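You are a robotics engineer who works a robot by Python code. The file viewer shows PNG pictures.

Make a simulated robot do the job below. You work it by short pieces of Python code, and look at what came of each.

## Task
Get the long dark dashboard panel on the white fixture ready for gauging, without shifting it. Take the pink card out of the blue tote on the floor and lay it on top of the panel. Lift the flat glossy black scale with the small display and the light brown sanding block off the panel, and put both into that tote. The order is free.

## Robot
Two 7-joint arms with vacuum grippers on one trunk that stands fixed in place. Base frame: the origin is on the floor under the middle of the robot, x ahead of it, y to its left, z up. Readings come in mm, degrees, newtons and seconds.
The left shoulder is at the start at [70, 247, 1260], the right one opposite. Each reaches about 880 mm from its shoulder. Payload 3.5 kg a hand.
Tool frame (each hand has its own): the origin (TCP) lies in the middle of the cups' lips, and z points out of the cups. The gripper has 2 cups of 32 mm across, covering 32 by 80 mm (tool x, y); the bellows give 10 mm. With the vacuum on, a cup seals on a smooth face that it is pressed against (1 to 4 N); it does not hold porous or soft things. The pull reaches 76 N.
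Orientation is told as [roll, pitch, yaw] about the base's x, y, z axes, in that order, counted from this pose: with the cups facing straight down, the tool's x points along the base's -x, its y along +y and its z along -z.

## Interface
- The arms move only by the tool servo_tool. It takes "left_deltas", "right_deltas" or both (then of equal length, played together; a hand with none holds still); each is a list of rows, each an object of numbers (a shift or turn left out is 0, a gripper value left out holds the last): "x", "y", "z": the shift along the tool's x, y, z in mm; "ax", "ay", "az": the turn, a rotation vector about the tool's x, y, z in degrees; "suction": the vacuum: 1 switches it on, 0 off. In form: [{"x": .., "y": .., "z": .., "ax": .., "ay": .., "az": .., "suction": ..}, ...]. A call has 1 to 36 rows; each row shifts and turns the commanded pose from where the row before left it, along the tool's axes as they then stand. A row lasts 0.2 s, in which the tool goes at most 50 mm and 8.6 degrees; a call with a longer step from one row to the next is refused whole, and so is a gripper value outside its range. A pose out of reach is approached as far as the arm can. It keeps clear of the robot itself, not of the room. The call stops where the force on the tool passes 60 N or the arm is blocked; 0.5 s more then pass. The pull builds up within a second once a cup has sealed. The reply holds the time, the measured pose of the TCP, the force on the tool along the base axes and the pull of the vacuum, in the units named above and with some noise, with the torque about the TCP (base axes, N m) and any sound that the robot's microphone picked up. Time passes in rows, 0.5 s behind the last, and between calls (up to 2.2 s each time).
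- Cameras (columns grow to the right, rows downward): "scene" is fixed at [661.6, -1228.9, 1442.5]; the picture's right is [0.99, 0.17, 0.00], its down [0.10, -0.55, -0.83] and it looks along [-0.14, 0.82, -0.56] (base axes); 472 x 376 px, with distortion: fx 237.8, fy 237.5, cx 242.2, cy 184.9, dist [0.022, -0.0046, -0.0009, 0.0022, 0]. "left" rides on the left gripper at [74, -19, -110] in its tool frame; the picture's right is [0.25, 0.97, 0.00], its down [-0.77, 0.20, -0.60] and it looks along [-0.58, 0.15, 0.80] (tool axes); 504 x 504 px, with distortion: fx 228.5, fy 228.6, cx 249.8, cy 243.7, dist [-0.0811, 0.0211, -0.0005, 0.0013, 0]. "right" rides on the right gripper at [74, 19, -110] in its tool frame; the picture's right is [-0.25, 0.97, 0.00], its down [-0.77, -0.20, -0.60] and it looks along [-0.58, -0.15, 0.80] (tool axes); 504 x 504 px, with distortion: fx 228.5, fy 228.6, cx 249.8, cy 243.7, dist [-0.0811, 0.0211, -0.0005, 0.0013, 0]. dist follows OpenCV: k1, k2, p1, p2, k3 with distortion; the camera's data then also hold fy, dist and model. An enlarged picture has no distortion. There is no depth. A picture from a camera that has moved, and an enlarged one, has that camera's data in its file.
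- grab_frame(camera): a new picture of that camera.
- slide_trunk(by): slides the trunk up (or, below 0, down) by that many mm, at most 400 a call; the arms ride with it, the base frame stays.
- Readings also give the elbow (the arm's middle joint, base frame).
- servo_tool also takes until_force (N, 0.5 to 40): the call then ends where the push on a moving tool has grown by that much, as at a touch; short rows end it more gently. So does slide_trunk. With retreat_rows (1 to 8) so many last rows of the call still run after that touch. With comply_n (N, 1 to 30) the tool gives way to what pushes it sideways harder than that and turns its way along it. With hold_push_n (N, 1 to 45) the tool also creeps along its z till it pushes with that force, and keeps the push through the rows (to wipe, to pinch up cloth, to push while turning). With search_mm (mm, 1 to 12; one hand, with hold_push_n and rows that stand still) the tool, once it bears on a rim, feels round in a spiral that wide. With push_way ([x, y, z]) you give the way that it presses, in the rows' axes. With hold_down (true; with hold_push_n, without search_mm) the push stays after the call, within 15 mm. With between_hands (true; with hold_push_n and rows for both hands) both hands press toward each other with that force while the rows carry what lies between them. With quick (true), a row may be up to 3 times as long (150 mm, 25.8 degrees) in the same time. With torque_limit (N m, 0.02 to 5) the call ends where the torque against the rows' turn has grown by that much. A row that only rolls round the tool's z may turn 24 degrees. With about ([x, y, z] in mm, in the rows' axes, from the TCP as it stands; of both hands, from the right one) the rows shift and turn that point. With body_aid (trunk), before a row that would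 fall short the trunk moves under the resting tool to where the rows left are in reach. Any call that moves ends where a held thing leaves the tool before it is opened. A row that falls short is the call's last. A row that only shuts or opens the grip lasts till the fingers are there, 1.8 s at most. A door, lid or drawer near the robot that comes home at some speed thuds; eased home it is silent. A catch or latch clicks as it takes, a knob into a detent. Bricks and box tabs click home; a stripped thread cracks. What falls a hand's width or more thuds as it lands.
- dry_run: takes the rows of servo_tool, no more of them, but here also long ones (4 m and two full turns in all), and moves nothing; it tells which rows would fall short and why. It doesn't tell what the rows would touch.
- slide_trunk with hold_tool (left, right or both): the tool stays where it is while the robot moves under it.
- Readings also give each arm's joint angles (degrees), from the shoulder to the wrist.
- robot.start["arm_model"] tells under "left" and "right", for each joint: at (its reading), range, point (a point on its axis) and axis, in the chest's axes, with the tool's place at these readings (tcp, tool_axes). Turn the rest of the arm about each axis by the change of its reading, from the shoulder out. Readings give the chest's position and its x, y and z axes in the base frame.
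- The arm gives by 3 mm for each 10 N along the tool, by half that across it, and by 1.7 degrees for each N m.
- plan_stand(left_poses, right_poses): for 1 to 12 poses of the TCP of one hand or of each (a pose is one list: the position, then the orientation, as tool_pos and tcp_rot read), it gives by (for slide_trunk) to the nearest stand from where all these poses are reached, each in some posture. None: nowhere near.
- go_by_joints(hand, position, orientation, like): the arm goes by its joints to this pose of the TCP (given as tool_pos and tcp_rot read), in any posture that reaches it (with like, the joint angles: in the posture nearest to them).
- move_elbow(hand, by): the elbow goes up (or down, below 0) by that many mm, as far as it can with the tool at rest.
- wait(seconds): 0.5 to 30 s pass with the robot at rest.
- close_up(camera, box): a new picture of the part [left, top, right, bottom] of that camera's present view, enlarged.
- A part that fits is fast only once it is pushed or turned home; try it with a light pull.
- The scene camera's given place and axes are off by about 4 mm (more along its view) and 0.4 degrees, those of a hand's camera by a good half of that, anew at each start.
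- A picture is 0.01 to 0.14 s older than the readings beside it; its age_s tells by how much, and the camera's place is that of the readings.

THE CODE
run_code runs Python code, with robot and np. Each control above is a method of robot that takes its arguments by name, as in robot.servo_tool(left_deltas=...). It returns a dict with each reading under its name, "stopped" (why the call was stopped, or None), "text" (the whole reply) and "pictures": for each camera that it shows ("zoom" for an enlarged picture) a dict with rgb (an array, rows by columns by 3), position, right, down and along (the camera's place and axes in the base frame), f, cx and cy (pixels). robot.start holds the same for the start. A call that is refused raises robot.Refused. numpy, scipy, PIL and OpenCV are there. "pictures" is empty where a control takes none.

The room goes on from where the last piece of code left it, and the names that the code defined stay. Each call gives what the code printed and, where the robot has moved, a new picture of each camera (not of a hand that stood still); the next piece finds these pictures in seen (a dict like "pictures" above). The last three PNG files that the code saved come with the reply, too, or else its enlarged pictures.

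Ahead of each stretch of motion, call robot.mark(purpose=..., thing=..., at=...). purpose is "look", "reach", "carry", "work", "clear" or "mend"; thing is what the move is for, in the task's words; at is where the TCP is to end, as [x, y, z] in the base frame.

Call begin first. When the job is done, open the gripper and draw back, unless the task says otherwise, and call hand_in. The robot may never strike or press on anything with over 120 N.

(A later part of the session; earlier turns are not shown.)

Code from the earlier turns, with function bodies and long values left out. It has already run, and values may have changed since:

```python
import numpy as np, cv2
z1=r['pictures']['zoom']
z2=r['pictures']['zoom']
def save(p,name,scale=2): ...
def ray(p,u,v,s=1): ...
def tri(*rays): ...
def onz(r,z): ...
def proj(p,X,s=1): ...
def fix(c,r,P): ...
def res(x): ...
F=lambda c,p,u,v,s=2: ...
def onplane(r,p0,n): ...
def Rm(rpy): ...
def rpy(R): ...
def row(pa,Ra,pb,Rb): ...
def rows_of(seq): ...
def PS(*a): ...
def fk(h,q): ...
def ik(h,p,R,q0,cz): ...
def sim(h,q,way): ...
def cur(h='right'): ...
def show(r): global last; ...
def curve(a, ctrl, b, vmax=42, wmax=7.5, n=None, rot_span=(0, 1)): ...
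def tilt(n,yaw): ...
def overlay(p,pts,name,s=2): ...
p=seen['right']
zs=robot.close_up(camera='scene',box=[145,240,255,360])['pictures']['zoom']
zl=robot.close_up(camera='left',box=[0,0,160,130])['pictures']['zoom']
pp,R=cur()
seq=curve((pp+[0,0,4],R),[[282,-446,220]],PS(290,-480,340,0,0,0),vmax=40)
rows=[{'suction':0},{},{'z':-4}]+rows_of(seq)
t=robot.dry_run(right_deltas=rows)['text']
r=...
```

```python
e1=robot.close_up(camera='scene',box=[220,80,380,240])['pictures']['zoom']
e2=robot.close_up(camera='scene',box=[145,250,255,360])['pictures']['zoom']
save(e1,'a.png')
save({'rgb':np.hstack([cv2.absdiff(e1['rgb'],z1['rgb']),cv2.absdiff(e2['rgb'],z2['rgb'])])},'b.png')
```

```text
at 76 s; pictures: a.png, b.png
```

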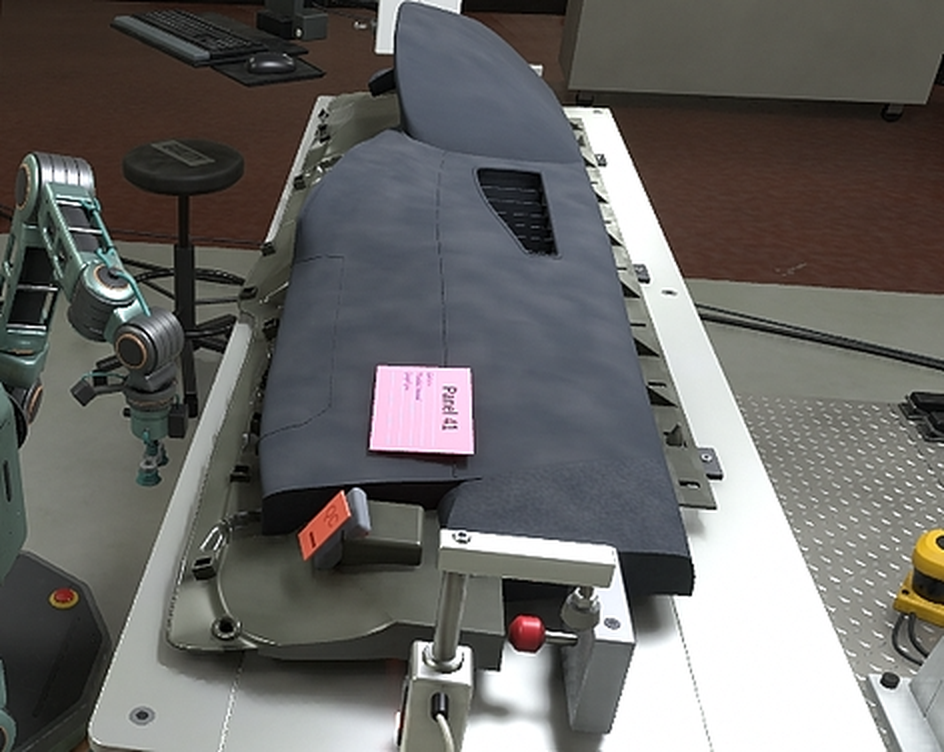

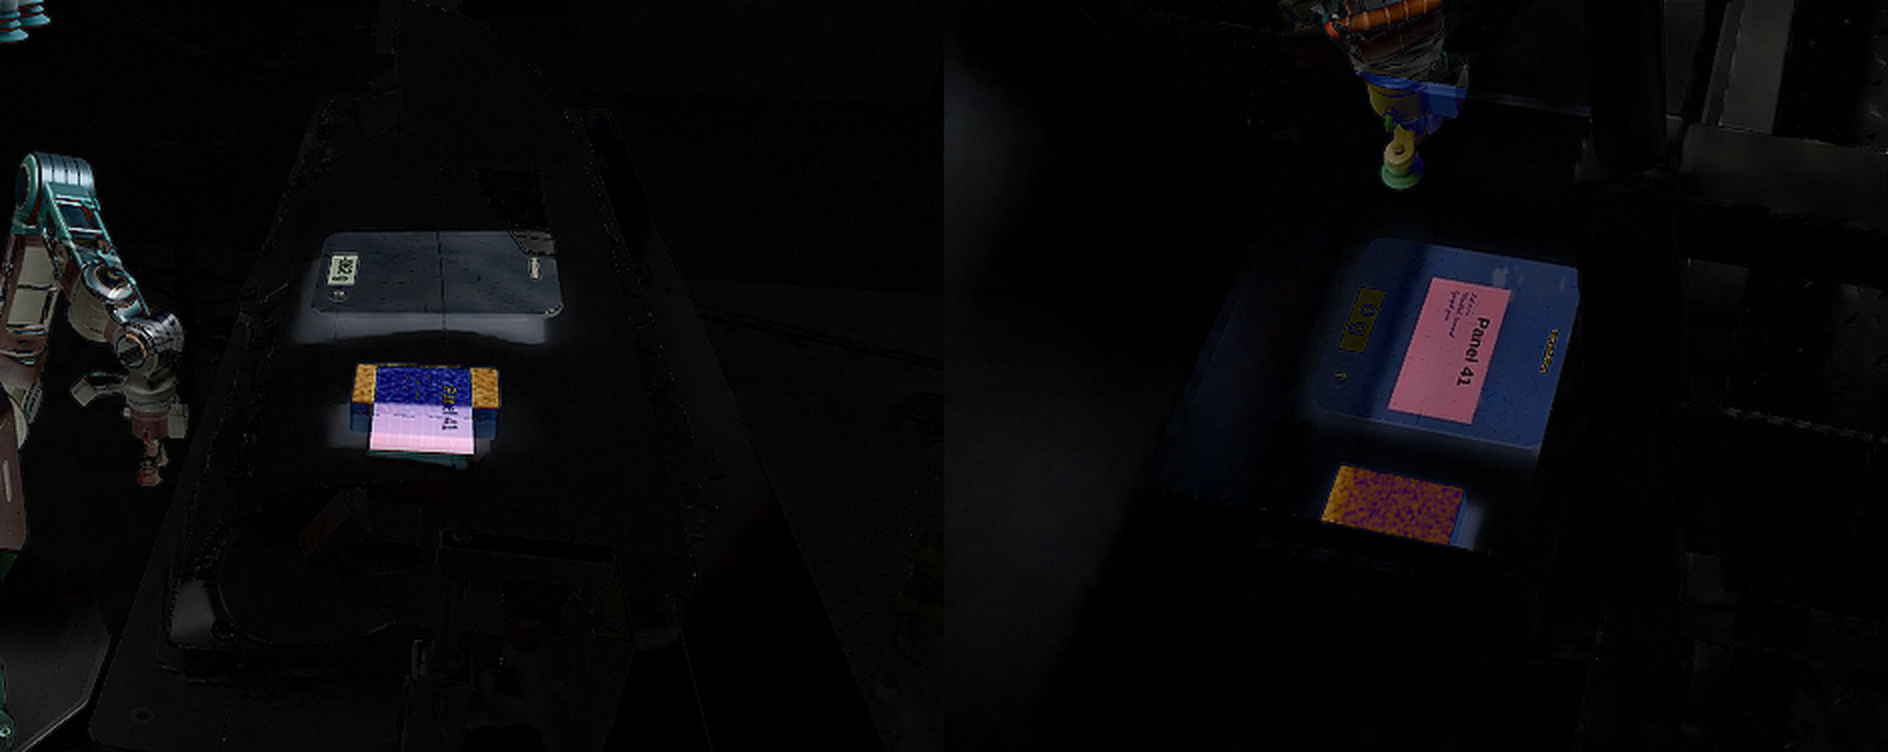

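Request:
hand_in()

```text
Handed in.
```

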